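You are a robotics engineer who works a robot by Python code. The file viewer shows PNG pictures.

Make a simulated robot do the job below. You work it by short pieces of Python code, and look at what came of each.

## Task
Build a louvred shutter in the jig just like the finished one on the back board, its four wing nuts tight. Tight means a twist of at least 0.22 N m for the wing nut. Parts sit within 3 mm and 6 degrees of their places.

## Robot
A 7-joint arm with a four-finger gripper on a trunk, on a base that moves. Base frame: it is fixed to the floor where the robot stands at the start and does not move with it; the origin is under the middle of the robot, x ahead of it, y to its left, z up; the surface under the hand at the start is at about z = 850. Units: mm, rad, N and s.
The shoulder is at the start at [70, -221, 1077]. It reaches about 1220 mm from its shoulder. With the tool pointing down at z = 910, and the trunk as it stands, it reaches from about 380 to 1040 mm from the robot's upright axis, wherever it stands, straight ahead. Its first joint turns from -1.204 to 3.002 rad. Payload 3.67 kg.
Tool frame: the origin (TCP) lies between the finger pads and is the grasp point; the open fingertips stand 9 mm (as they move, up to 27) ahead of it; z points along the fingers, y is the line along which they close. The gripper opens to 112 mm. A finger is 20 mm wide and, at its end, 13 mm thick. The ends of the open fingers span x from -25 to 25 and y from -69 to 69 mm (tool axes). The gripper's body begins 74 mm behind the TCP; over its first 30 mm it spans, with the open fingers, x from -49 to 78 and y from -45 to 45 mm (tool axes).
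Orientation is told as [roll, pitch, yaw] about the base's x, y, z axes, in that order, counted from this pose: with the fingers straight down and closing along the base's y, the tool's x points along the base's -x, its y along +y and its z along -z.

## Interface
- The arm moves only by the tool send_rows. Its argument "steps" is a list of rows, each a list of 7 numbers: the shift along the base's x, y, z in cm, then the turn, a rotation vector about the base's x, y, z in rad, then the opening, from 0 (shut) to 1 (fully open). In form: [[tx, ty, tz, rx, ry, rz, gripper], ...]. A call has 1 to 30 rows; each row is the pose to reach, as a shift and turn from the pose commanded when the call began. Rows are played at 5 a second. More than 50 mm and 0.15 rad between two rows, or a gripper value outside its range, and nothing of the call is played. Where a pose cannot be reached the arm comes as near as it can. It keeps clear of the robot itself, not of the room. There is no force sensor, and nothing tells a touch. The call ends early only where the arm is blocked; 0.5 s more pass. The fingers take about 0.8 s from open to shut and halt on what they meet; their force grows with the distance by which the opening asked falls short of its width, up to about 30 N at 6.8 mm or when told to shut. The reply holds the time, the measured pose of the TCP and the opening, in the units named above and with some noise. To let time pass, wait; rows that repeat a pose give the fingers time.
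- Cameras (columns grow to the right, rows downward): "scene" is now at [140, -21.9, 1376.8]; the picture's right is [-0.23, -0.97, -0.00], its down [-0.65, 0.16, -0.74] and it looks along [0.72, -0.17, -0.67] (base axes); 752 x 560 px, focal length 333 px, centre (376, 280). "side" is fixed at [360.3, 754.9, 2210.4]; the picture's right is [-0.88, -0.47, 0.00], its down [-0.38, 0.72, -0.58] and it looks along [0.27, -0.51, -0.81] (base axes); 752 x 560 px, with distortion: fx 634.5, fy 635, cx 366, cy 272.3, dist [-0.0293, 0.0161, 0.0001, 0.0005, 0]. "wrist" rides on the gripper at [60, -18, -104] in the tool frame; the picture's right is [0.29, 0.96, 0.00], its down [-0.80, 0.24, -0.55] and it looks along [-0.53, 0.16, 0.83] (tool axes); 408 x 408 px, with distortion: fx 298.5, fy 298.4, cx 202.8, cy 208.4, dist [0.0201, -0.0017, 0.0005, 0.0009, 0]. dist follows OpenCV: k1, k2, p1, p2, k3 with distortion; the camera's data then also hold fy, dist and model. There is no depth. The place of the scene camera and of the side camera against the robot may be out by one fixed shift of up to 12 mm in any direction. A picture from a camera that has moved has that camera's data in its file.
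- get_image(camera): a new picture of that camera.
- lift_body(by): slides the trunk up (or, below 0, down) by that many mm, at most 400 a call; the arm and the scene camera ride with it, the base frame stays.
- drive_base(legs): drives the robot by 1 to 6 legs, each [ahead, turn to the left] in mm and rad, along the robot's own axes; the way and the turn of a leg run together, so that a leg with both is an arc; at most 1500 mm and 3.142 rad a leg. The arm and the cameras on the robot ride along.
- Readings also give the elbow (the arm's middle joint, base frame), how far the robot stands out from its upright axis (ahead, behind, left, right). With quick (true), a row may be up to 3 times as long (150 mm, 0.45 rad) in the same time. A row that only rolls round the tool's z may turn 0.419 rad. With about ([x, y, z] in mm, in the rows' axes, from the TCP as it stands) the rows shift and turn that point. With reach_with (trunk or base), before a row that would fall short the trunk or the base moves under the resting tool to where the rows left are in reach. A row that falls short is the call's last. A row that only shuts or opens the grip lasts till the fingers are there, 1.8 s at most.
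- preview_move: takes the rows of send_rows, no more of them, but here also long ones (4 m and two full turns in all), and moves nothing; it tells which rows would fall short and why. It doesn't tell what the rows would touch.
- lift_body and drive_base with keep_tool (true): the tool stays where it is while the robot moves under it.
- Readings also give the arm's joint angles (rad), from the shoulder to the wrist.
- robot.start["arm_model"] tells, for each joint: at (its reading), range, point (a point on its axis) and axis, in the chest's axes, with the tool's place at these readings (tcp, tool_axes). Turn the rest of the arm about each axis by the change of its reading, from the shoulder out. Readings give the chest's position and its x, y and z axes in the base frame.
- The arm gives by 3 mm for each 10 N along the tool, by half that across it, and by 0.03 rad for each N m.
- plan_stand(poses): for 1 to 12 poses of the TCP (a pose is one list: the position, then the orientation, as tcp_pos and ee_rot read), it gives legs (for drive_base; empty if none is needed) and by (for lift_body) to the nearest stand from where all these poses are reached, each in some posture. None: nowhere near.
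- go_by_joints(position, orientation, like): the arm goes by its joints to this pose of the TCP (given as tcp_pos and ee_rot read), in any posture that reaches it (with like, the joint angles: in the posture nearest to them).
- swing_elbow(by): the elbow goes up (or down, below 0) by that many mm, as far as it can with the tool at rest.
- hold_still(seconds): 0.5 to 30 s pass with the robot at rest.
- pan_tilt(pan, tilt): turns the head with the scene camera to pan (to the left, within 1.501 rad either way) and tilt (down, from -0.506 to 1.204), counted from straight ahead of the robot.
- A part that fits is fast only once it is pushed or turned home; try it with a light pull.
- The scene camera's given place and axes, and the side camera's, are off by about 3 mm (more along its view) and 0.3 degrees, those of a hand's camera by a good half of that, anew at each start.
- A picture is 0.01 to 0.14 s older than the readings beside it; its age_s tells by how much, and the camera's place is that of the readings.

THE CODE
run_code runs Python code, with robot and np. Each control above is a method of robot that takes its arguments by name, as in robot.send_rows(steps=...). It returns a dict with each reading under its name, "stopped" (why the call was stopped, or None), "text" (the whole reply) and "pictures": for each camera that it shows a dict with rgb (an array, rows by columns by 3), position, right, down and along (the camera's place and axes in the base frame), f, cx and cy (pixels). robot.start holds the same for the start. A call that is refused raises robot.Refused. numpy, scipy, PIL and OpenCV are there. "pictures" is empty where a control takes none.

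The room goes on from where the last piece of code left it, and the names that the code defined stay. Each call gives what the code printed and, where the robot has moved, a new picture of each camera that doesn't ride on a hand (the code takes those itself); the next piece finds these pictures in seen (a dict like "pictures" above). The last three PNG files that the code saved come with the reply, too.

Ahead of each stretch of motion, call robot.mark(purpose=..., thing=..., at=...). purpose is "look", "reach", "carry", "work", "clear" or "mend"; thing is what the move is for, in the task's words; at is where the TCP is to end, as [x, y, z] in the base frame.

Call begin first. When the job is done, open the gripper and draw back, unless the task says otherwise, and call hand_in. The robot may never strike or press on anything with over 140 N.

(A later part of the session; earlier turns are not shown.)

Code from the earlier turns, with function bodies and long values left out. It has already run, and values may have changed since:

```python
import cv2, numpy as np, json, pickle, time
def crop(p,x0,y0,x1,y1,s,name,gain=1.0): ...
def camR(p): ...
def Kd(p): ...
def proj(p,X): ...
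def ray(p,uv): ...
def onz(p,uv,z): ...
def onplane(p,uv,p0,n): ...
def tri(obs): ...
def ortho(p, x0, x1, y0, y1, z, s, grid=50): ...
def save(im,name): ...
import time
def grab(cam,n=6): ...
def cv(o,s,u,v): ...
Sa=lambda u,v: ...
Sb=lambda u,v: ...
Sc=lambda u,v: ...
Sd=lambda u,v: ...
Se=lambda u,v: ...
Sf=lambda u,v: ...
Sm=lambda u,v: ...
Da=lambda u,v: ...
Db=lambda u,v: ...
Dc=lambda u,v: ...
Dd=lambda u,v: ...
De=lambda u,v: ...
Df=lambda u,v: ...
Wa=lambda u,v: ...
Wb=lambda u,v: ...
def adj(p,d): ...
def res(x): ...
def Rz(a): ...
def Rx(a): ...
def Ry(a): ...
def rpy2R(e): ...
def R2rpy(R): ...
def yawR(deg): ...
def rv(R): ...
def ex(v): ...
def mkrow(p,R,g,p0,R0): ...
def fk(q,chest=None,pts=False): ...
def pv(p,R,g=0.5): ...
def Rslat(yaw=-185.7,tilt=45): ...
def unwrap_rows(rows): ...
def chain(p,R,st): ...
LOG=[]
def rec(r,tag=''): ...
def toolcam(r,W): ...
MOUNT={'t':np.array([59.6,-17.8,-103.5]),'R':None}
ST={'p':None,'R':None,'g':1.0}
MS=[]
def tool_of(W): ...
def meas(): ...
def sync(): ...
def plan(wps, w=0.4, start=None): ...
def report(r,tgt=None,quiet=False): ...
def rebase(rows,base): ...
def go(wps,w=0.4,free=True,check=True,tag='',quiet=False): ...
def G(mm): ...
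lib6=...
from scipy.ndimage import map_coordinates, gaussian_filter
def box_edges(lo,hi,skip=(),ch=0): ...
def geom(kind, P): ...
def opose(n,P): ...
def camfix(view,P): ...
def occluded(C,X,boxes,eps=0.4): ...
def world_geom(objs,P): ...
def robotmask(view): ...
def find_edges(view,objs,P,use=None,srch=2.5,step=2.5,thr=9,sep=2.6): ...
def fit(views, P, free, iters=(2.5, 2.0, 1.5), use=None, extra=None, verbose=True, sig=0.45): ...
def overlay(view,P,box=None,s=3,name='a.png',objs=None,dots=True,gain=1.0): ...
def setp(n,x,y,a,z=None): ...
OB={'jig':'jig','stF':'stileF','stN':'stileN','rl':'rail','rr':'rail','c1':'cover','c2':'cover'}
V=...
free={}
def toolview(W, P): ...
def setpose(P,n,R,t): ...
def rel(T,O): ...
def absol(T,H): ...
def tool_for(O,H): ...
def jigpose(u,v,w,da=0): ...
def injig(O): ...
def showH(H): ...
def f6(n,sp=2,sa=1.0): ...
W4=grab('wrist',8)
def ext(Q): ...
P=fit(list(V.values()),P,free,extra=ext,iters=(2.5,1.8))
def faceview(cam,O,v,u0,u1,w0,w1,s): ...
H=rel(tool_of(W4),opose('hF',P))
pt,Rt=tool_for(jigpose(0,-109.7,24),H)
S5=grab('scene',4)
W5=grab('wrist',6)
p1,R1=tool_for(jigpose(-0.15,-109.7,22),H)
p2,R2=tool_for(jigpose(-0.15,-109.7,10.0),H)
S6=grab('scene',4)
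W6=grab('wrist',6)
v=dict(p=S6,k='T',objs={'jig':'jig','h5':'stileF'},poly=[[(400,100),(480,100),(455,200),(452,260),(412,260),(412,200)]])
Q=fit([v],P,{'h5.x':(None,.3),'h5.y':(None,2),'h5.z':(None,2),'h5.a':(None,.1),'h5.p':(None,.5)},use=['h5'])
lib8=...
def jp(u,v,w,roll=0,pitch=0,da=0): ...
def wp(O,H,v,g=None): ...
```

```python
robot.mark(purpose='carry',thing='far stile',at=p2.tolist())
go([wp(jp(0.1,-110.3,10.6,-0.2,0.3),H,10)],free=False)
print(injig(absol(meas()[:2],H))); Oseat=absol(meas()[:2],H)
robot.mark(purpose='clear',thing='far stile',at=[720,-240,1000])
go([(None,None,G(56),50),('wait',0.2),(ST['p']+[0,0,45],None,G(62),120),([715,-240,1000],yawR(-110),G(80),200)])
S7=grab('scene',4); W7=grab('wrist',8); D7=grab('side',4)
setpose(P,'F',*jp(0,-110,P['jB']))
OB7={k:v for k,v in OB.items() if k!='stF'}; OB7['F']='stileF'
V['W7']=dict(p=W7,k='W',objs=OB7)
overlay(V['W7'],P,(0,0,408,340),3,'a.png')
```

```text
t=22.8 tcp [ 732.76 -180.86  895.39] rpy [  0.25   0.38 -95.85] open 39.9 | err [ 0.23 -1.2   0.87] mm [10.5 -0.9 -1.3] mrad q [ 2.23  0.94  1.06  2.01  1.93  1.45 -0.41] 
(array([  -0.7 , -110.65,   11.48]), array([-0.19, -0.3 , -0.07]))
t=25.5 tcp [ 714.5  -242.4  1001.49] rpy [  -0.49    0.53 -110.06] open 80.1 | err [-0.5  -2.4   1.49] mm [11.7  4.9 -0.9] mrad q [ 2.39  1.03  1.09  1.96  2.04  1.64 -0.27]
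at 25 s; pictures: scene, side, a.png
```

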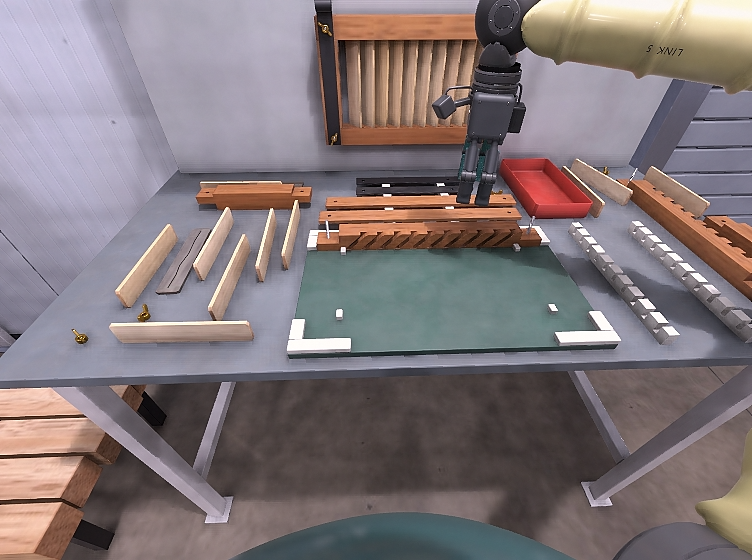

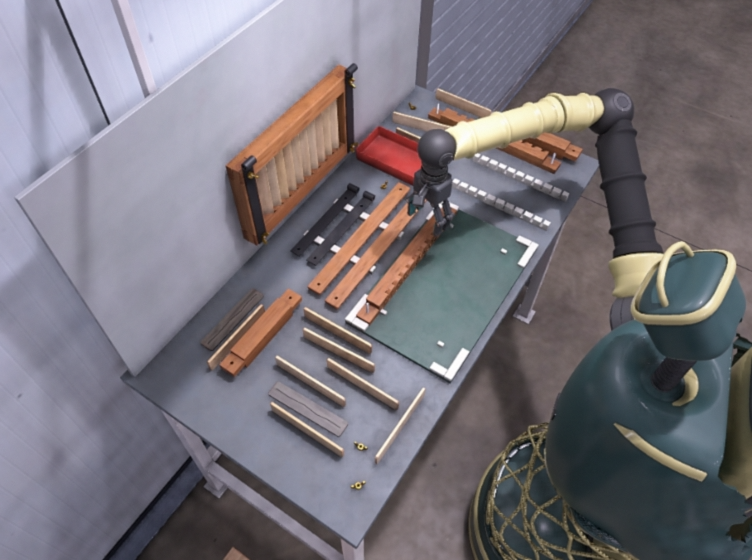

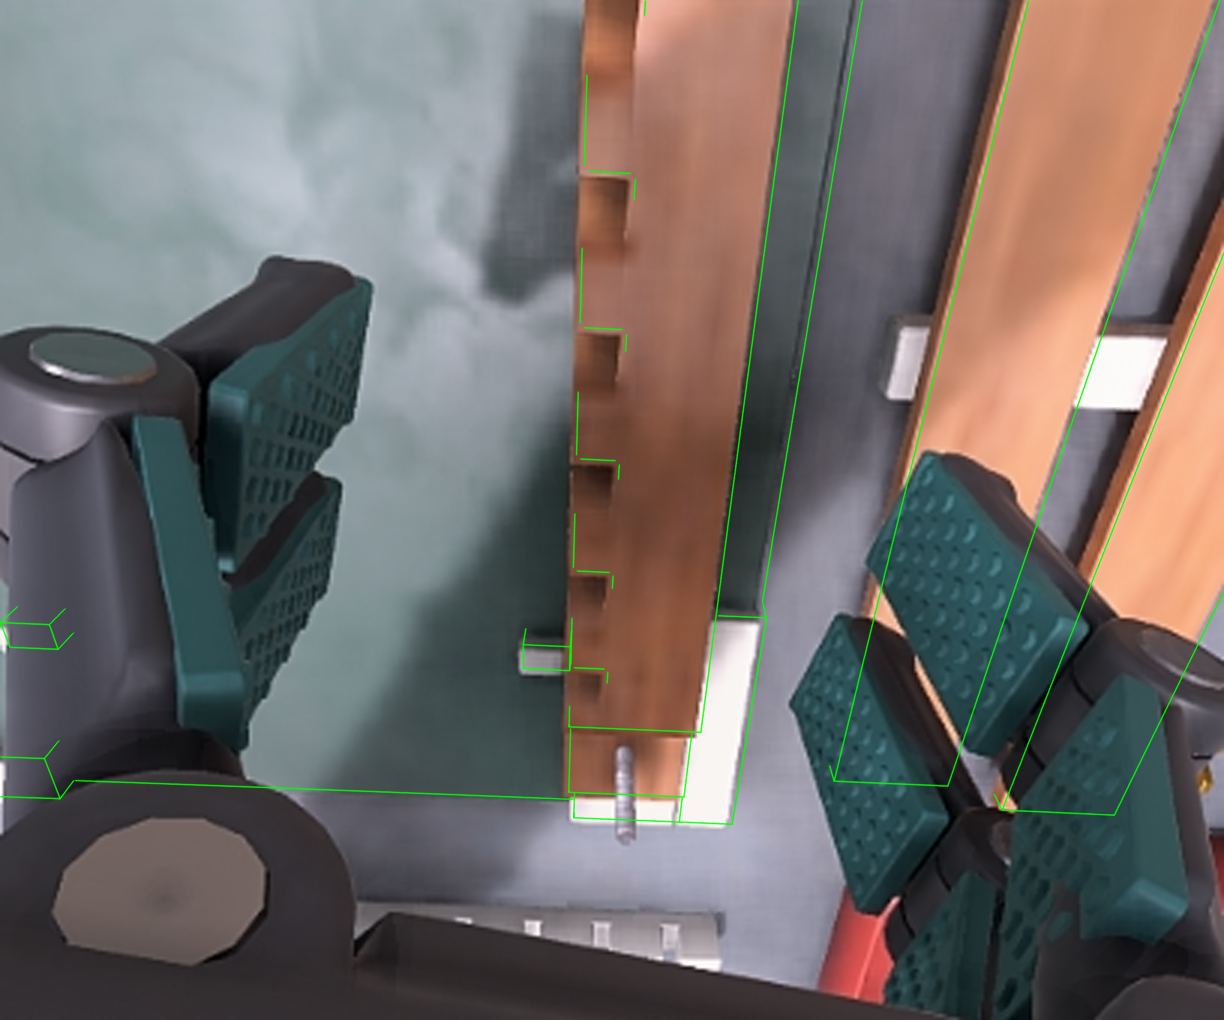

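```python
lib6=lib6.replace("""    d=np.array([P.get(k+str(i),0) for i in range(6)])
""","""    d=np.array([P.get(k+str(i),0) for i in range(6)],float)
    if 'id' in view: d=d+np.array([P.get(view['id']+'_'+str(i),0) for i in range(6)])
""")
open('lib6.py','w').write(lib6); exec(lib6)
V['S7']=dict(p=S7,k='T',objs=OB7,poly=[[(430,95),(470,85),(475,0),(752,0),(752,100),(530,60),(525,135),(505,150),(497,208),(455,208),(458,150),(435,122)]])
V['D7']=dict(p=D7,k='D',objs=OB7,poly=[[(415,135),(440,125),(600,85),(635,90),(665,290),(605,300),(590,135),(460,160),(460,230),(435,232),(405,215)]])
for k in V: V[k]['id']='v'+k
free.update({'F.x':(None,2),'F.y':(None,2),'F.a':(None,1),'F.z':(None,2)})
def ext2(Q): return ext(Q)+[(Q['F.z']-Q['jB'])/0.3]
t0=time.time()
P1=fit(list(V.values()),P,free,extra=ext2,iters=(3.5,2.0)); print(time.time()-t0)
overlay(V['W7'],P1,(0,0,408,340),3,'a.png')
```

```text
views: [(1392, 0.12), (1511, 0.14), (1280, 0.11), (980, 0.13), (816, 0.11), (935, 0.2), (839, 0.16), (287, 0.18), (1592, 0.13), (850, 0.12), (282, 0.38), (116, 0.15), (388, 0.22), (1677, 0.13), (835, 0.11)]
jig.x 621.74±0.09, jig.y -169.41±0.13, jig.a 84.25±0.02, stF.x 859.15±0.12, stF.y 405.71±0.10, stF.a 0.30±0.03, stN.x 712.50±0.29, stN.y -731.19±0.36, stN.a -6.58±0.06, rl.x 952.44±0.18, rl.y 180.85±0.17, rl.a 83.72±0.06, rr.x 582.61±0.37, rr.y -782.75±0.46, rr.a -5.74±0.12, c1.x 823.38±0.16, c1.y -184.49±0.23, c1.a 84.20±0.05, c2.x 883.63±0.22, c2.y -200.34±0.29, c2.a 84.18±0.06, sa.x 730.64±0.18, sa.y 342.21±0.08, sa.a -5.77±0.06, sb.x 783.75±0.24, sb.y 238.03±0.08, sb.a -5.73±0.06, sc.x 674.14±0.18, sc.y 187.96±0.08, sc.a -6.33±0.05, sd.x 765.70±0.39, sd.y 136.92±0.09, sd.a -2.06±0.07, se.x 795.44±0.42, se.y 90.47±0.11, se.a -4.84±0.08, sf.x 551.80±0.11, sf.y 235.47±0.18, sf.a 83.62±0.05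, sg.x 999.94±0.57, sg.y 219.98±0.45, sg.a 82.91±0.39, sh.x 884.93±0.93, sh.y -599.56±0.50, sh.a -5.83±0.27, si.x 930.17±0.89, si.y -682.76±0.46, si.a 5.52±0.35, sj.x 850.77±0.54, sj.y -827.10±0.60, sj.a -5.50±0.19, tz 848.90±1.16, stL 439.14±0.25, stW 39.94±0.07, stH 35.01±0.10, stB 351.36±0.21, stHl 16.97±0.11, slU -8.76±0.15, slP 32.13±0.04, slD 10.76±0.08, rL 258.63±0.32, rW 43.43±0.18, rB 177.82±0.55, rH 42.76±0.16, rT0 18.08±0.21, rT1 34.74±0.16, sL 197.10±0.21, sT 5.75±0.05, sH 38.64±0.10, cL 438.42±0.30, cW 40.03±0.13, c1.z 14.84±0.23, c2.z 15.27±0.27, jB 11.15±0.16, jH 20.54±0.14, jUo 239.19±0.10, jVo 149.73±0.08, jUi 220.17±0.11, jVi 130.47±0.09, jU1 149.78±0.13, jV1 91.93±0.10, bU0 163.71±0.16, bU1 173.26±0.15, bV0 74.05±0.21, bV1 89.12±0.21, S0 1.23±0.28, T0 1.24±0.18, D0 -0.17±0.98, W0 1.25±0.17, S1 2.47±0.38, T1 2.75±0.26, D1 -1.09±0.64, W1 0.46±0.14, S2 -12.13±1.20, T2 -11.99±1.18, D2 -7.22±1.40, W2 -0.10±1.16, S3 -1.94±0.30, T3 -1.84±0.20, D3 -2.19±0.53, W3 2.26±0.45, S4 -0.29±0.47, T4 -0.55±0.34, D4 -2.82±0.70, W4 -1.59±0.45, S5 -2.24±0.39, T5 -2.23±0.33, D5 -1.12±0.31, W5 -2.00±0.33, hF.x 732.36±0.16, hF.y -176.03±0.15, hF.z 89.68±0.12, hF.a 84.80±0.06, hF.p 0.04±0.05, hF.r -0.20±0.22, gF.x 859.68±0.15, gF.y 405.12±0.16, gF.z 0.40±0.12, gF.a 0.38±0.06, gF.p 0.02±0.04, gF.r 0.29±0.21, F.x 731.31±0.10, F.y -180.56±0.13, F.a 84.16±0.04, F.z 11.73±0.17
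35.84358239173889
at 25 s; pictures: a.png
```

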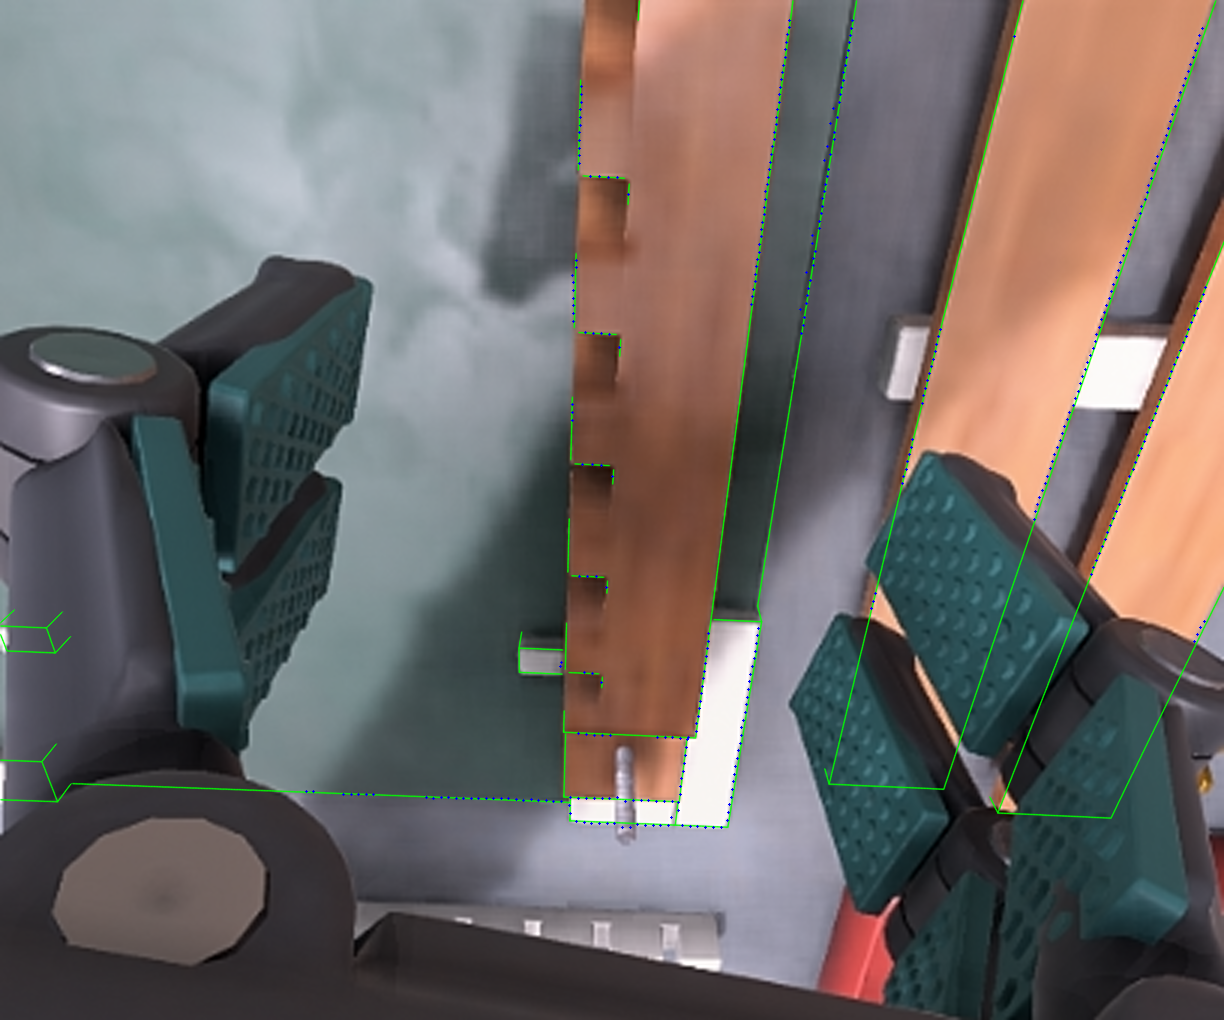

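```python
free2=dict(free)
for k in V:
    if k[0]=='W':
        for i in range(6): free2['v'+k+'_%d'%i]=(0,0.8 if i<3 else 1.5)
P2=fit(list(V.values()),P1,free2,extra=ext2,iters=(2.5,1.8))
for k in V:
    if k[0] in 'ST': print(k,V[k]['p']['position'],V[k]['p']['along']*1000)
for p_,e_,W_ in MS: print(rpy2R(e_).T@(W_['position']-p_), rv(rpy2R(e_).T@tool_of(W_)[1])*1000)
```

```text
views: [(1454, 0.12), (1531, 0.14), (1300, 0.11), (1029, 0.12), (868, 0.12), (990, 0.09), (841, 0.09), (297, 0.14), (1612, 0.13), (910, 0.11), (282, 0.14), (116, 0.16), (390, 0.17), (1698, 0.13), (892, 0.11)]
jig.x 622.04±0.41, jig.y -168.96±0.36, jig.a 84.21±0.05, stF.x 859.76±0.35, stF.y 405.76±0.53, stF.a 0.27±0.06, stN.x 711.71±0.79, stN.y -729.31±0.72, stN.a -6.63±0.07, rl.x 952.68±0.37, rl.y 180.86±0.45, rl.a 83.66±0.07, rr.x 581.79±0.84, rr.y -780.72±0.85, rr.a -5.73±0.13, c1.x 823.39±0.44, c1.y -184.23±0.37, c1.a 84.20±0.06, c2.x 883.56±0.50, c2.y -200.12±0.41, c2.a 84.17±0.08, sa.x 731.07±0.37, sa.y 342.36±0.47, sa.a -5.74±0.07, sb.x 784.20±0.38, sb.y 238.11±0.41, sb.a -5.77±0.08, sc.x 674.50±0.36, sc.y 188.07±0.39, sc.a -6.37±0.07, sd.x 765.98±0.49, sd.y 137.03±0.36, sd.a -2.10±0.08, se.x 795.45±0.53, se.y 90.56±0.35, se.a -4.86±0.08, sf.x 552.28±0.38, sf.y 235.66±0.45, sf.a 83.59±0.07, sg.x 1000.20±0.66, sg.y 219.94±0.62, sg.a 82.87±0.39, sh.x 884.06±1.15, sh.y -598.24±0.69, sh.a -5.91±0.27, si.x 929.10±1.12, si.y -681.42±0.69, si.a 5.40±0.32, sj.x 849.58±0.99, sj.y -825.19±0.88, sj.a -5.63±0.19, tz 849.41±1.22, stL 438.96±0.43, stW 39.73±0.08, stH 34.97±0.10, stB 351.15±0.36, stHl 16.92±0.11, slU -9.20±0.17, slP 31.94±0.05, slD 10.65±0.08, rL 258.40±0.44, rW 43.39±0.19, rB 177.72±0.58, rH 42.66±0.17, rT0 18.08±0.22, rT1 34.67±0.16, sL 197.07±0.25, sT 5.76±0.05, sH 38.62±0.10, cL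 438.02±0.47, cW 39.54±0.11, c1.z 14.39±0.23, c2.z 14.80±0.27, jB 10.71±0.17, jH 20.13±0.14, jUo 238.98±0.22, jVo 149.69±0.15, jUi 219.92±0.21, jVi 130.41±0.14, jU1 149.60±0.18, jV1 91.92±0.13, bU0 163.61±0.20, bU1 173.02±0.20, bV0 74.03±0.22, bV1 89.07±0.21, S0 1.75±0.65, T0 1.68±0.58, D0 0.82±1.21, W0 0.85±0.40, S1 2.57±0.67, T1 3.02±0.59, D1 -2.36±0.98, W1 -0.63±0.39, S2 -12.29±1.22, T2 -12.07±1.20, D2 -6.79±1.63, W2 0.13±1.17, S3 -1.09±0.31, T3 -1.18±0.21, D3 -1.11±0.54, W3 -1.30±0.90, S4 -0.48±0.48, T4 -0.84±0.35, D4 -2.79±0.72, W4 -1.55±0.92, S5 -2.67±0.82, T5 -2.73±0.80, D5 -1.88±0.81, W5 -1.96±1.01, hF.x 731.15±0.42, hF.y -175.80±0.32, hF.z 89.76±0.16, hF.a 84.79±0.08, hF.p -0.03±0.05, hF.r -0.26±0.22, gF.x 859.84±0.33, gF.y 406.41±0.42, gF.z 0.41±0.15, gF.a 0.39±0.10, gF.p 0.00±0.05, gF.r 0.18±0.21, F.x 731.76±0.42, F.y -179.95±0.36, F.a 84.19±0.07, F.z 11.23±0.19, vW0_0 -0.28±0.55, vW0_1 -0.51±0.55, vW0_2 -0.20±0.44, vW0_3 -0.42±0.99, vW0_4 0.11±1.02, vW0_5 0.27±0.80, vW1_0 -0.01±0.55, vW1_1 0.19±0.55, vW1_2 -0.50±0.41, vW1_3 -0.48±1.11, vW1_4 -0.40±1.14, vW1_5 -0.51±0.83, vW2_0 0.65±0.47, vW2_1 0.35±0.67, vW2_2 -0.03±0.41, vW2_3 0.16±1.08, vW2_4 -0.63±1.17, vW2_5 -0.68±0.91, vW4_0 -0.49±0.41, vW4_1 -0.40±0.43, vW4_2 0.05±0.39, vW4_3 0.22±1.05, vW4_4 -0.04±1.14, vW4_5 0.61±1.01, vW3_0 -0.38±0.41, vW3_1 -0.54±0.44, vW3_2 0.02±0.40, vW3_3 0.00±1.47, vW3_4 0.39±1.37, vW3_5 0.06±1.31, vW7_0 0.75±0.49, vW7_1 0.72±0.49, vW7_2 0.70±0.44, vW7_3 0.04±1.24, vW7_4 0.02±1.13, vW7_5 -0.47±0.93
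S0 [ 140.   -21.9 1376.8] [ 719.7 -173.2 -672.4]
S1 [ 201.9   -4.4 1266.6] [ 733.5  -99.5 -672.3]
S2 [ 202.    -4.4 1266.7] [ 733.5  -99.5 -672.4]
S4 [ 202.2   -5.1 1266.1] [ 733.3  -99.3 -672.6]
S7 [ 202.1   -5.2 1266.8] [ 733.4  -99.2 -672.5]
[  59.53  -17.7  -102.82] [-0.79  0.69  2.37]
[  60.31  -18.09 -102.84] [-3.43 -2.81 -1.04]
[  60.6   -17.73 -103.13] [-1.13 -1.05 -1.02]
[  62.32  -17.57 -101.87] [-1.01 -1.67  1.06]
[  61.37  -16.65 -103.74] [0.51 0.16 5.19]
[  62.31  -17.99 -102.22] [-0.52 -1.39  0.14]
[  61.13  -18.18 -102.83] [-0.4   2.67 -0.04]
[  61.31  -18.31 -101.64] [ 2.61  0.34 -0.17]
at 25 s; pictures: none, as the robot has not moved
```

```python
ref=W7['rgb'][0:280,170:270].mean(2).astype(np.float32)
for i in range(2):
    r=rec(robot.hold_still(seconds=0.5),'hold'); W=grab('wrist',4); s=robot.get_image(camera='scene')['pictures']['scene']
    sh=cv2.phaseCorrelate(ref,W['rgb'][0:280,170:270].mean(2).astype(np.float32))[0]
    print(W['position']-W7['position'],rv(camR(W).T@camR(W7))*1000,np.array(r['tcp_pos'])-tool_of(W)[0],r['joint angles'],np.round(sh,2),s['position'],r['chest position'])
for t,r in LOG: print(t,r['time_s'],r['joint angles'],r['chest position'],r['robot x, y, heading'],r['trunk travel left (down, up)'])
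```

```text
[-0.1  0.3  0. ] [-0.25 -0.07  0.29] [-0.72 -1.87  0.99] [2.389, 1.026, 1.086, 1.96, 2.035, 1.637, -0.272] [-0.07  0.12] [ 202.    -5.  1266.8] [60.6, 3.2, 967.0]
[-0.   0.4 -0.1] [-0.22 -0.09  0.41] [-0.83 -1.87  1.09] [2.389, 1.026, 1.086, 1.96, 2.035, 1.637, -0.272] [-0.06  0.23] [ 202.    -5.1 1266.8] [60.7, 3.1, 967.0]
drive 1.2 [2.283, 0.288, 1.417, 1.894, 2.241, 1.433, -1.637] [63.0, 3.0, 1076.4] [59.5, 3.6, 0.101] [-525.0, 315.0]
lift 3.1 [2.283, 0.288, 1.417, 1.894, 2.243, 1.435, -1.637] [61.4, 3.4, 966.1] [59.0, 3.5, 0.101] [-415.0, 425.0]
 9.0 [2.059, -0.314, 1.052, 0.696, 2.37, 1.553, 0.974] [61.4, 3.5, 966.2] [59.0, 3.5, 0.101] [-415.0, 425.0]
 11.6 [1.993, -0.281, 1.028, 0.82, 2.325, 1.419, 1.019] [61.4, 3.5, 966.2] [59.0, 3.5, 0.101] [-415.0, 425.0]
 16.4 [2.318, 0.911, 1.105, 1.951, 2.026, 1.552, -0.449] [61.6, 2.9, 965.7] [59.0, 3.5, 0.101] [-415.0, 425.0]
 17.9 [2.246, 0.937, 1.077, 2.004, 1.946, 1.48, -0.419] [61.7, 2.9, 966.1] [59.0, 3.5, 0.101] [-415.0, 425.0]
 19.4 [2.236, 0.939, 1.072, 2.0, 1.95, 1.471, -0.426] [59.3, 2.8, 966.9] [59.0, 3.5, 0.101] [-415.0, 425.0]
 21.6 [2.231, 0.939, 1.066, 1.998, 1.953, 1.468, -0.428] [60.9, 3.2, 966.7] [59.0, 3.5, 0.101] [-415.0, 425.0]
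 22.8 [2.234, 0.941, 1.061, 2.014, 1.929, 1.454, -0.414] [60.7, 3.3, 966.8] [59.0, 3.5, 0.101] [-415.0, 425.0]
 25.5 [2.389, 1.026, 1.086, 1.96, 2.035, 1.637, -0.272] [60.7, 3.0, 967.0] [59.0, 3.5, 0.101] [-415.0, 425.0]
hold 26.0 [2.389, 1.026, 1.086, 1.96, 2.035, 1.637, -0.272] [60.6, 3.2, 967.0] [59.0, 3.5, 0.101] [-415.0, 425.0]
hold 26.5 [2.389, 1.026, 1.086, 1.96, 2.035, 1.637, -0.272] [60.7, 3.1, 967.0] [59.0, 3.5, 0.101] [-415.0, 425.0]
at 26 s; pictures: scene, side
```

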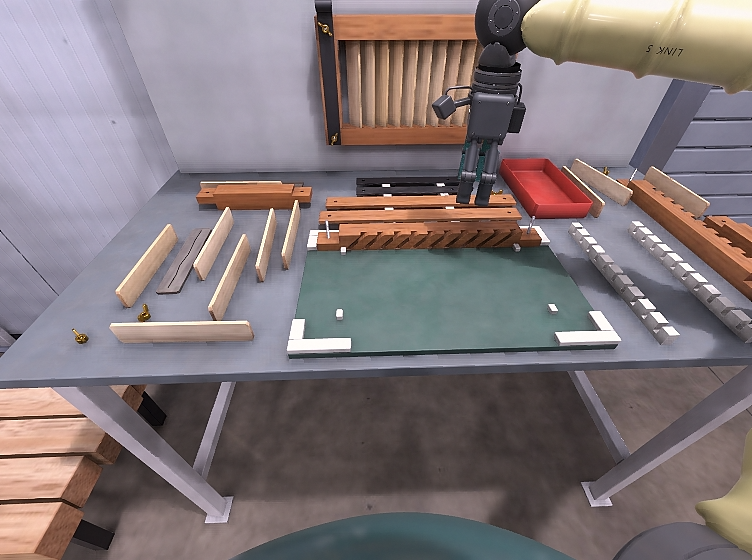

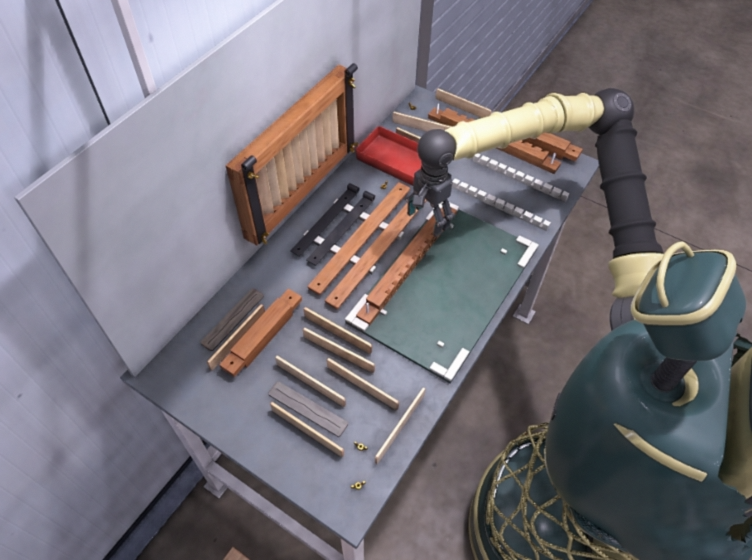

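```python
W8=grab('wrist',8); S8=grab('scene',4)
V['W8']=dict(p=W8,k='W',objs=OB7,id='vW8'); V['S8']=dict(V['S7']); V['S8']['p']=S8; V['S8']['id']='vS8'
def viewshift(v,P,use=None,sp=2,sr=0.01):
    Q=dict(P); fr={}
    for i in range(6): Q[v['id']+'_%d'%i]=0; fr[v['id']+'_%d'%i]=(0,sp if i<3 else sr)
    Q=fit([v],Q,fr,iters=(3,2),use=use,verbose=False)
    d=np.array([Q[v['id']+'_%d'%i] for i in range(6)])
    if v['k']=='W':
        R=tool_of(v['p'])[1]; d=np.r_[R@d[:3],R@d[3:]]
    return d
for k in ('S1','S2','S4','S7','S8'): print(k,viewshift(V[k],P2),viewshift(V[k],P2,sr=2))
for k in ('W0','W1','W2','W4','W7','W8'): print(k,viewshift(V[k],P2,use=[n for n in V[k]['objs'] if n!='hF']),V[k]['p']['age_s'])
for nm,W in (('W5',W5),('W6',W6)):
    v=dict(p=W,k='W',objs=dict({k:x for k,x in OB.items() if k!='stF'},h5='stileF'),id='tmp'); Q=dict(P2); setpose(Q,'h5',*absol(tool_of(W),H))
    print(nm,viewshift(v,Q,use=['c1','c2','jig']),len(v['obs']))
overlay(V['W4'],P2,(200,0,408,340),3,'a.png'); crop(W4,280,0,408,150,7,'b.png')
```

```text
S1 [-0.01  0.03  0.04 -0.   -0.   -0.  ] [-0.04  0.17 -0.01 -0.12 -0.1  -0.15]
S2 [-0.05  0.02 -0.    0.    0.    0.  ] [-0.03 -0.07  0.08  0.08  0.12  0.06]
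S4 [-0.01  0.02  0.04 -0.   -0.    0.  ] [-0.1   0.08 -0.14 -0.12 -0.32 -0.01]
S7 [ 0.05 -0.07 -0.08 -0.    0.   -0.  ] [ 0.14  0.03 -0.02 -0.09  0.18 -0.09]
S8 [ 0.04  0.05 -0.02 -0.    0.   -0.  ] [ 0.1   0.1   0.02 -0.05  0.12 -0.04]
W0 [ 0.24 -0.41  0.17  0.    0.   -0.  ] 0.029
W1 [ 0.06  0.42  0.69  0.   -0.    0.  ] 0.026
W2 [ 0.53 -0.4   0.11  0.    0.    0.  ] 0.046
W4 [-0.76 -0.32  0.25  0.    0.   -0.  ] 0.038
W7 [ 0.97  0.47 -0.72 -0.    0.    0.  ] 0.028
W8 [ 0.92  0.47 -0.57 -0.    0.    0.  ] 0.046
W5 [ 0.31 -0.02 -0.6  -0.   -0.    0.  ] 120
W6 [-0.26  0.02 -0.76 -0.   -0.    0.  ] 159
at 26 s; pictures: a.png, b.png
```

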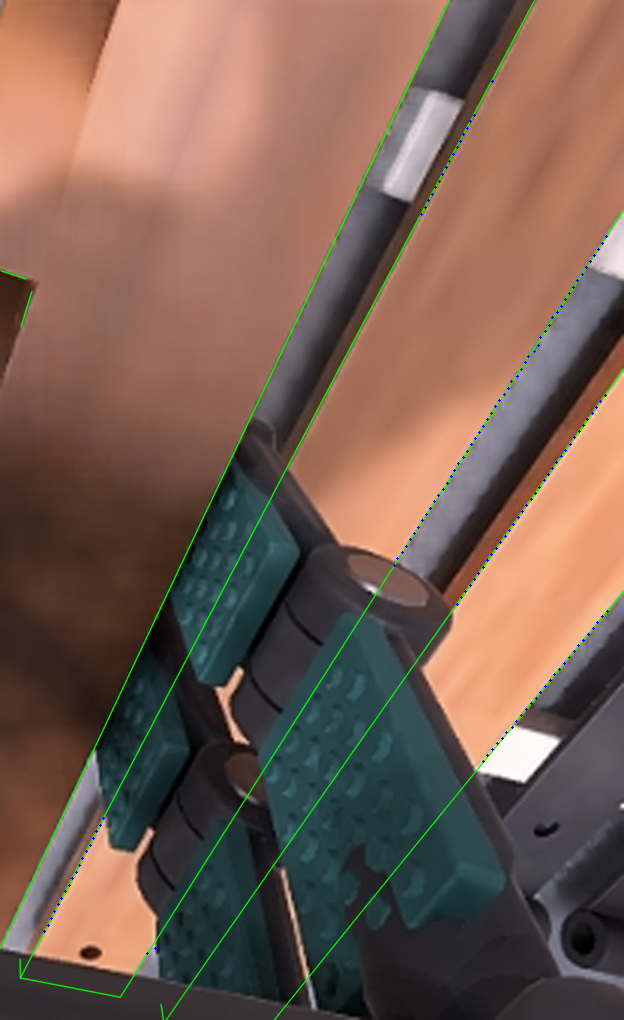

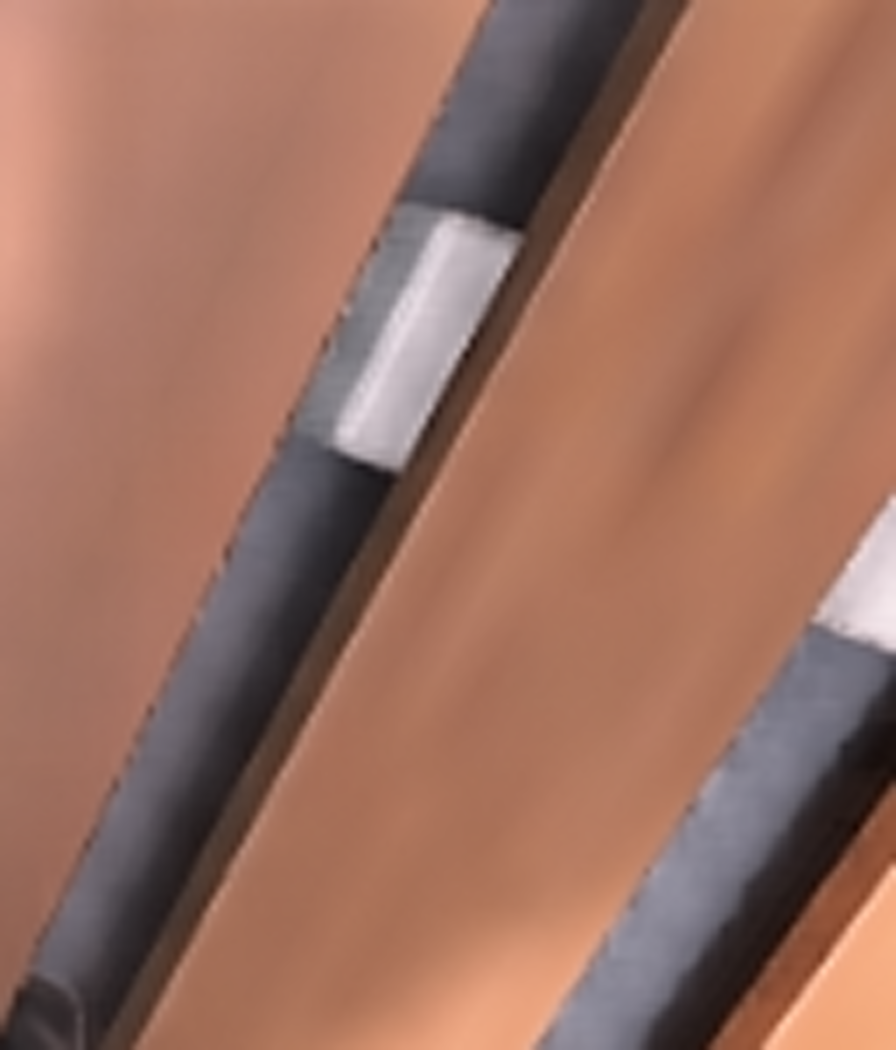

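```python
P=dict(P2); MOUNT['t']=np.array([59.4,-18.0,-102.6]); sync()
robot.mark(purpose='reach',thing='near stile',at=[711.7,-729.3,883])
go([([712,-560,995],yawR(-165),G(66),230),([711.7,-729.3,965],yawR(-186.6),G(56),200)])
W9=grab('wrist',8); V['W9']=dict(p=W9,k='W',objs=OB7,id='vW9')
print(viewshift(V['W9'],P))
overlay(V['W9'],P,(0,0,408,340),3,'a.png')
```

```text
t=30.9 tcp [ 711.95 -730.33  962.51] rpy [  0.19  -0.14 173.47] open 55.5 | err [ 0.25 -1.03 -2.49] mm [-3.   2.8  1.1] mrad q [2.62 1.49 0.89 1.5  1.6  1.94 0.2 ] 
[-1.72 -0.27 -1.    0.    0.    0.  ]
at 31 s; pictures: scene, side, a.png
```

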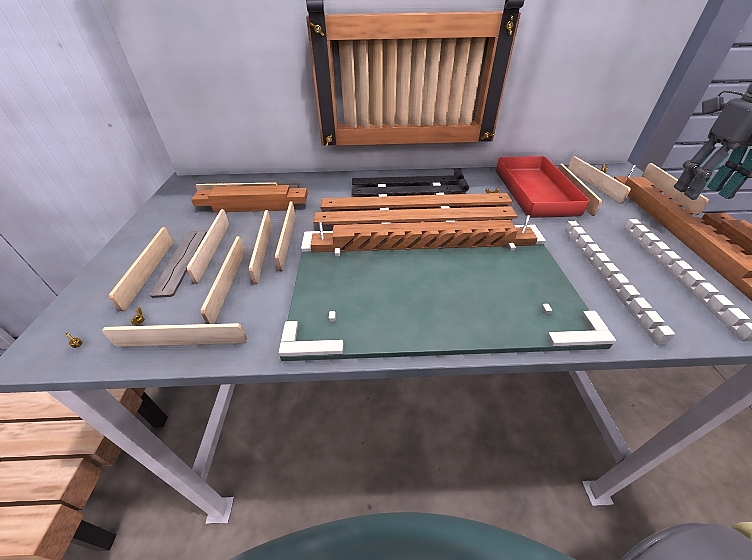

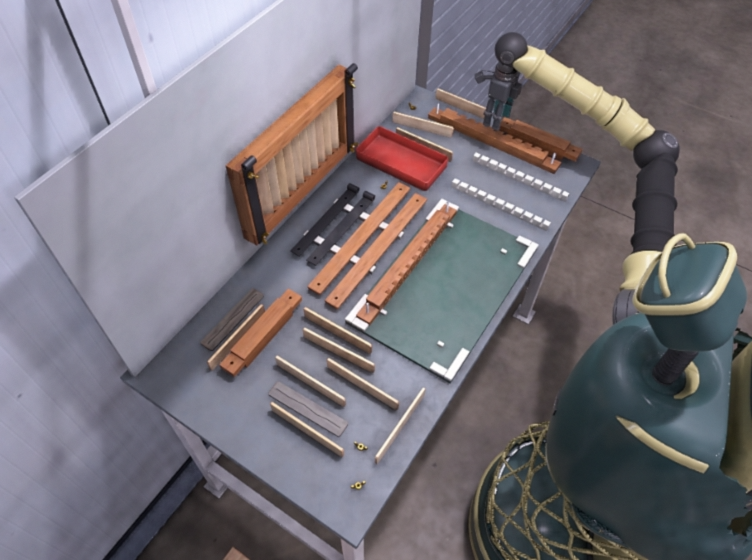

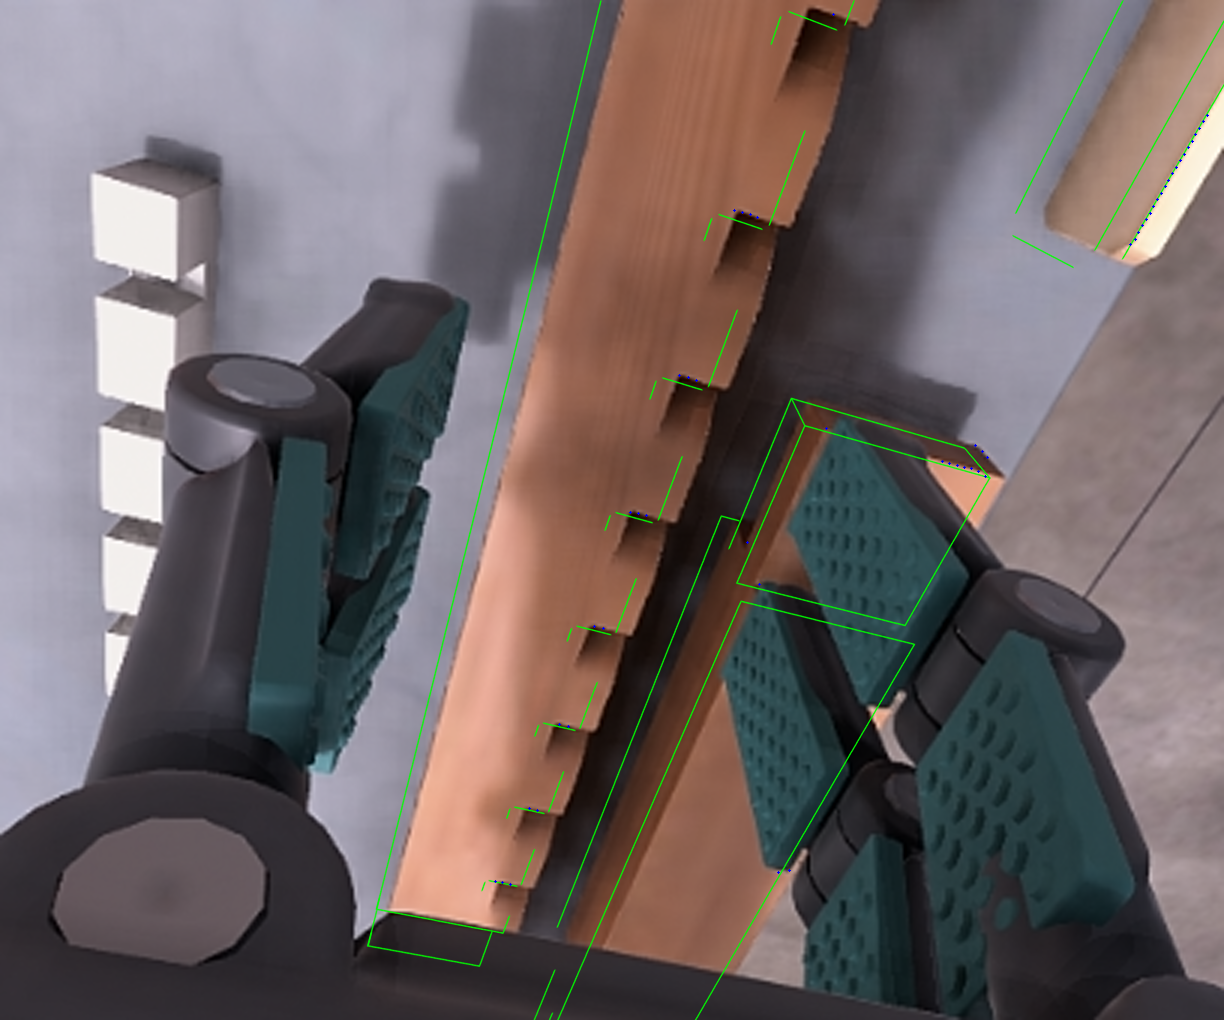

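```python
lib9 = r'''
BIAS={'t':np.zeros(3),'r':np.zeros(3)}
def edge_samples(view,P,use=None,step=4.0):
    cam=camfix(view,P); boxes,edges=world_geom(view['objs'],P); X=[];T=[]
    for n,E in edges.items():
        if use is not None and n not in use: continue
        for A,B in E:
            L=np.linalg.norm(B-A); m=max(2,int(L/step)); s=(np.arange(m)+.5)/m
            X.append(A+s[:,None]*(B-A)); T.append(np.repeat([(B-A)/L],m,0))
    X=np.vstack(X);T=np.vstack(T); Hh,Ww=view['p']['rgb'].shape[:2]
    ok=((X-cam['position'])@camR(cam).T)[:,2]>20; uv=proj(cam,X); ok&=(uv[:,0]>3)&(uv[:,0]<Ww-4)&(uv[:,1]>3)&(uv[:,1]<Hh-4)
    ok[ok]&=~occluded(cam['position'],X[ok],boxes)
    return cam,X[ok],T[ok]
def coarse(view,P,use=None,rng=6,st=0.75):
    # shift of the objects (x,y) that puts most model edges on picture edges
    cam,X,T=edge_samples(view,P,use,2.0); im=view['p']['rgb'].astype(np.float32); mask=robotmask(view)
    gx=gaussian_filter(im,(1.1,1.1,0),order=(0,1,0)); gy=gaussian_filter(im,(1.1,1.1,0),order=(1,0,0))
    uv=proj(cam,X); tg=proj(cam,X+T*.5)-uv; tg/=np.linalg.norm(tg,axis=1,keepdims=True)+1e-9; best=[]
    for dx in np.arange(-rng,rng+.01,st):
        for dy in np.arange(-rng,rng+.01,st):
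            q=np.round(proj(cam,X+[dx,dy,0])).astype(int); c=np.clip(q[:,0],0,im.shape[1]-1); r=np.clip(q[:,1],0,im.shape[0]-1)
            g=np.linalg.norm(-tg[:,1:2]*gx[r,c]+tg[:,0:1]*gy[r,c],axis=1); g=np.minimum(g,20)*(~mask[r,c])
            best.append((g.sum(),dx,dy))
    best.sort(reverse=True); return np.array([best[0][1],best[0][2],0])
def locate(W,objs,use=None,rng=5,sp=2.0,sr=1.5,name=None,box=(0,0,408,340),poly=(),nomask=False,P_=None):
    # where the hand really is in the model's world; sets BIAS
    Q=dict(P if P_ is None else P_); v=dict(p=W,k='W',objs=objs,id='tmp',poly=list(poly)); p,R=tool_of(W)
    d=BIAS['t'].copy()
    for i in range(3): Q['tmp_%d'%i]=(R.T@d)[i]; Q['tmp_%d'%(i+3)]=0
    if rng:
        d=d-coarse(v,Q,use,rng)
        for i in range(3): Q['tmp_%d'%i]=(R.T@d)[i]
    fr={'tmp_%d'%i:((None,sp) if i<3 else (0,sr)) for i in range(6)}
    Q=fit([v],Q,fr,iters=(3,2,1.6),use=use,verbose=False)
    c0=camfix(dict(p=W,k='W'),Q); c1=camfix(v,Q); dR=camR(c1).T@camR(c0)
    p2=c1['position']+dR@(p-c0['position'])
    BIAS['t']=p2-p; BIAS['r']=rv(dR)
    rs=[(proj(c1,(lambda E:E[0]+o[2]*(E[1]-E[0]))(ed[o[0]][o[1]]))[0]-o[3])@o[4] for ed in [world_geom(objs,Q)[1]] for o in v['obs']]
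    print('located: bias',np.round(BIAS['t'],2),'mrad',np.round(BIAS['r']*1000,1),'n',len(rs),'med',round(float(np.median(np.abs(rs))),2))
    if name: overlay(v,Q,box,3 if box[2]-box[0]>250 else 4,name)
    return v,Q
def meas():
    W=robot.get_image(camera='wrist')['pictures']['wrist']; p,R=tool_of(W); return p+BIAS['t'],ex(BIAS['r'])@R,W
'''
open('lib9.py','w').write(lib9); exec(lib9)
v,Q=locate(W9,OB7,use=['stN'],name='a.png'); print(sync())
```

```text
located: bias [-1.34  3.96 -0.96] mrad [ 0.  -0.3  0.1] n 38 med 0.08
(array([ 710.61, -726.38,  961.55]), array([[ 0.99, -0.11, -0.  ],
       [-0.11, -0.99, -0.  ],
       [-0.  ,  0.  , -1.  ]]))
at 31 s; pictures: a.png
```

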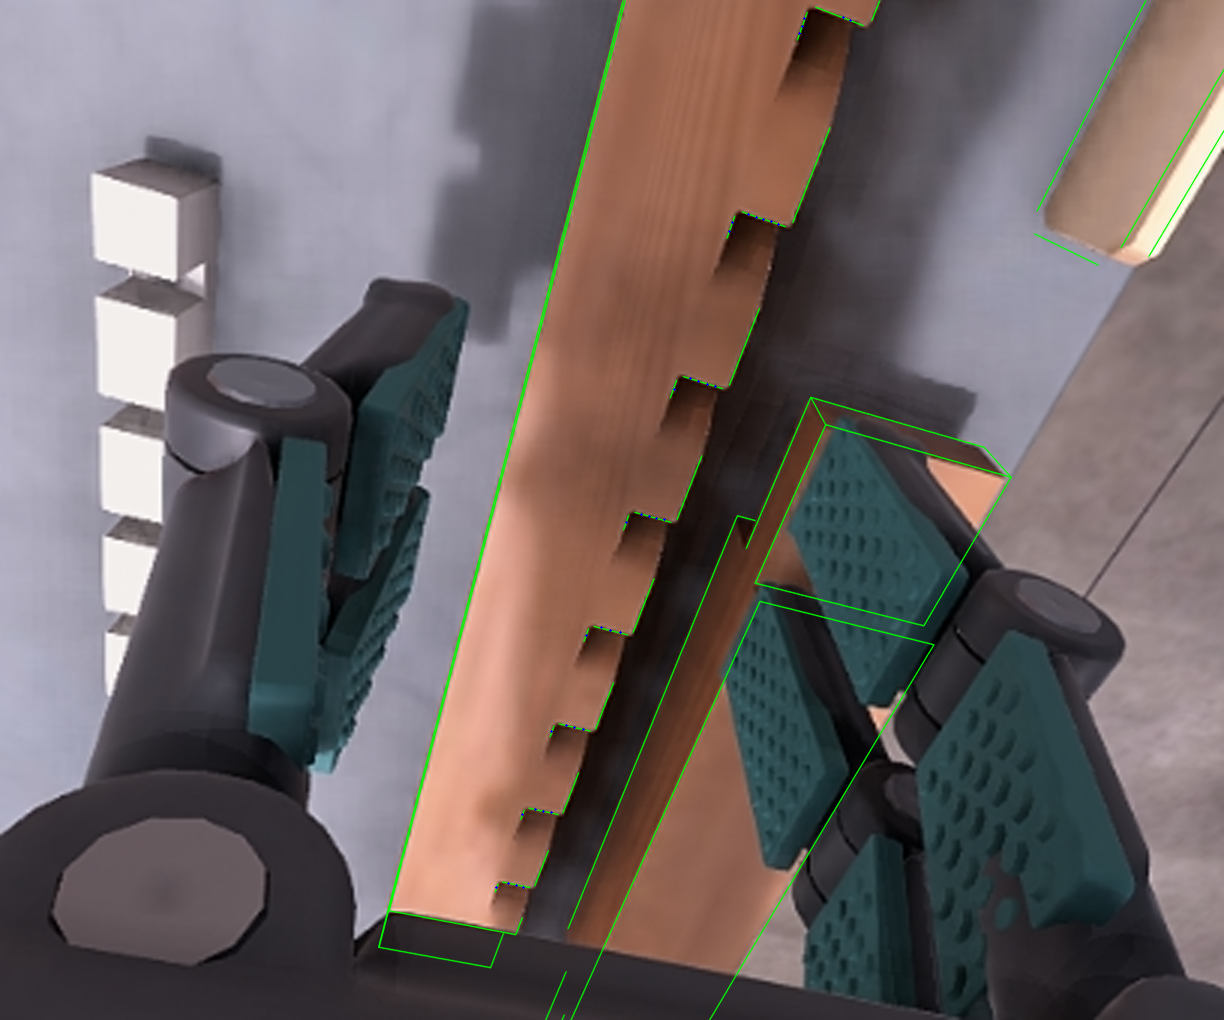

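```python
lib10 = r'''
def tipz(op): return float(np.interp(op,[0,20,40,66,90,112],[27,27,26,22.5,16.5,8.5]))
def grab(cam,n=6):
    ps=[robot.get_image(camera=cam)['pictures'][cam] for i in range(n)]
    p=dict(ps[-1]); p['rgb']=np.mean([q['rgb'].astype(np.float32) for q in ps],axis=0)
    p['op']=LOG[-1][1]['opening']; return p
def robotmask(view):
    im=view['p']['rgb']
    if 'mask' in view: return view['mask']
    m=np.zeros(im.shape[:2],np.uint8)
    if view['k']=='W':
        g=gaussian_filter(im.astype(np.float32),(1,1,0))
        teal=(g[...,1]>1.45*g[...,0]+4)&(g[...,2]>1.35*g[...,0])
        dark=(g.max(2)<78)&(np.abs(g[...,0]-g[...,2])<22)
        if 'op' in view['p']:
            op=view['p']['op']; q=toolview(view['p'],P); tz=tipz(op); h=op/2
            for s in(-1,1):
                for xs in((4,25.5),(-25.5,-4)):
                    for ys,zs in (([h,h+14,h,h+17],[tz,tz,tz-30,tz-30]),([h,h+24,h,h+24],[tz-32,tz-32,tz-58,tz-58]),([h+1,h+23,16,44],[tz-52,tz-52,-74,-74])):
                        pts=np.array([[x,s*y,z] for x in xs for y,z in zip(ys,zs)])
                        cv2.fillConvexPoly(m,cv2.convexHull(np.round(proj(q,pts)).astype(np.int32)),1)
            if view.get('held'): m&=cv2.morphologyEx((teal|dark).astype(np.uint8),cv2.MORPH_OPEN,np.ones((4,4),np.uint8))
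        else: m=cv2.morphologyEx((teal|dark).astype(np.uint8),cv2.MORPH_OPEN,np.ones((4,4),np.uint8))
        cv2.fillPoly(m,[np.array([[0,270],[30,254],[80,258],[116,285],[120,312],[131,301],[345,340],[358,350],[375,323],[408,322],[408,408],[0,408]])],1)
    for poly in view.get('poly',[]): cv2.fillPoly(m,[np.array(poly,np.int32)],1)
    m=cv2.dilate(m,np.ones((5,5),np.uint8)); view['mask']=m>0
    return view['mask']
def toolview(W,P):
    cam=camfix(dict(p=W,k='W'),P); p,R=tool_of(W); q=dict(cam); q['position']=R.T@(cam['position']-p)
    for k in('right','down','along'): q[k]=R.T@cam[k]
    return q
'''
open('lib10.py','w').write(lib10); exec(lib10)
lib6=lib6.replace("0.15<abs(d@nr[i])<sep","0.6<abs(d@nr[i])<sep"); open('lib6.py','w').write(lib6); exec(lib6); exec(lib10)
W9['op']=55.5
v,Q=locate(W9,OB7,use=['stN'],rng=0); print(sync()[0])
im=W9['rgb'].copy(); im[v['mask']]=im[v['mask']]*0.5+[100,0,0]; crop(im,0,0,408,408,2,'b.png')
go([([711.7,-729.0,925],yawR(-186.63),G(48),110),([711.7,-729.0,882],None,None,70),('wait',0.2),(None,None,0.2,50),('wait',0.4)],free=False)
W10=grab('wrist',8); crop(W10,0,0,408,408,2.5,'a.png')
```

```text
located: bias [-1.33  3.98 -0.94] mrad [ 0.5 -0.3 -0.4] n 241 med 0.23
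[ 710.62 -726.35  961.56]
t=34.3 tcp [ 712.03 -728.38  882.03] rpy [  0.06  -0.13 173.36] open 39.8 | err [0.33 0.62 0.03] mm [-0.9  2.4 -0.2] mrad q [2.57 1.55 0.84 1.55 1.57 1.84 0.21]
at 34 s; pictures: scene, side, b.png, a.png
```

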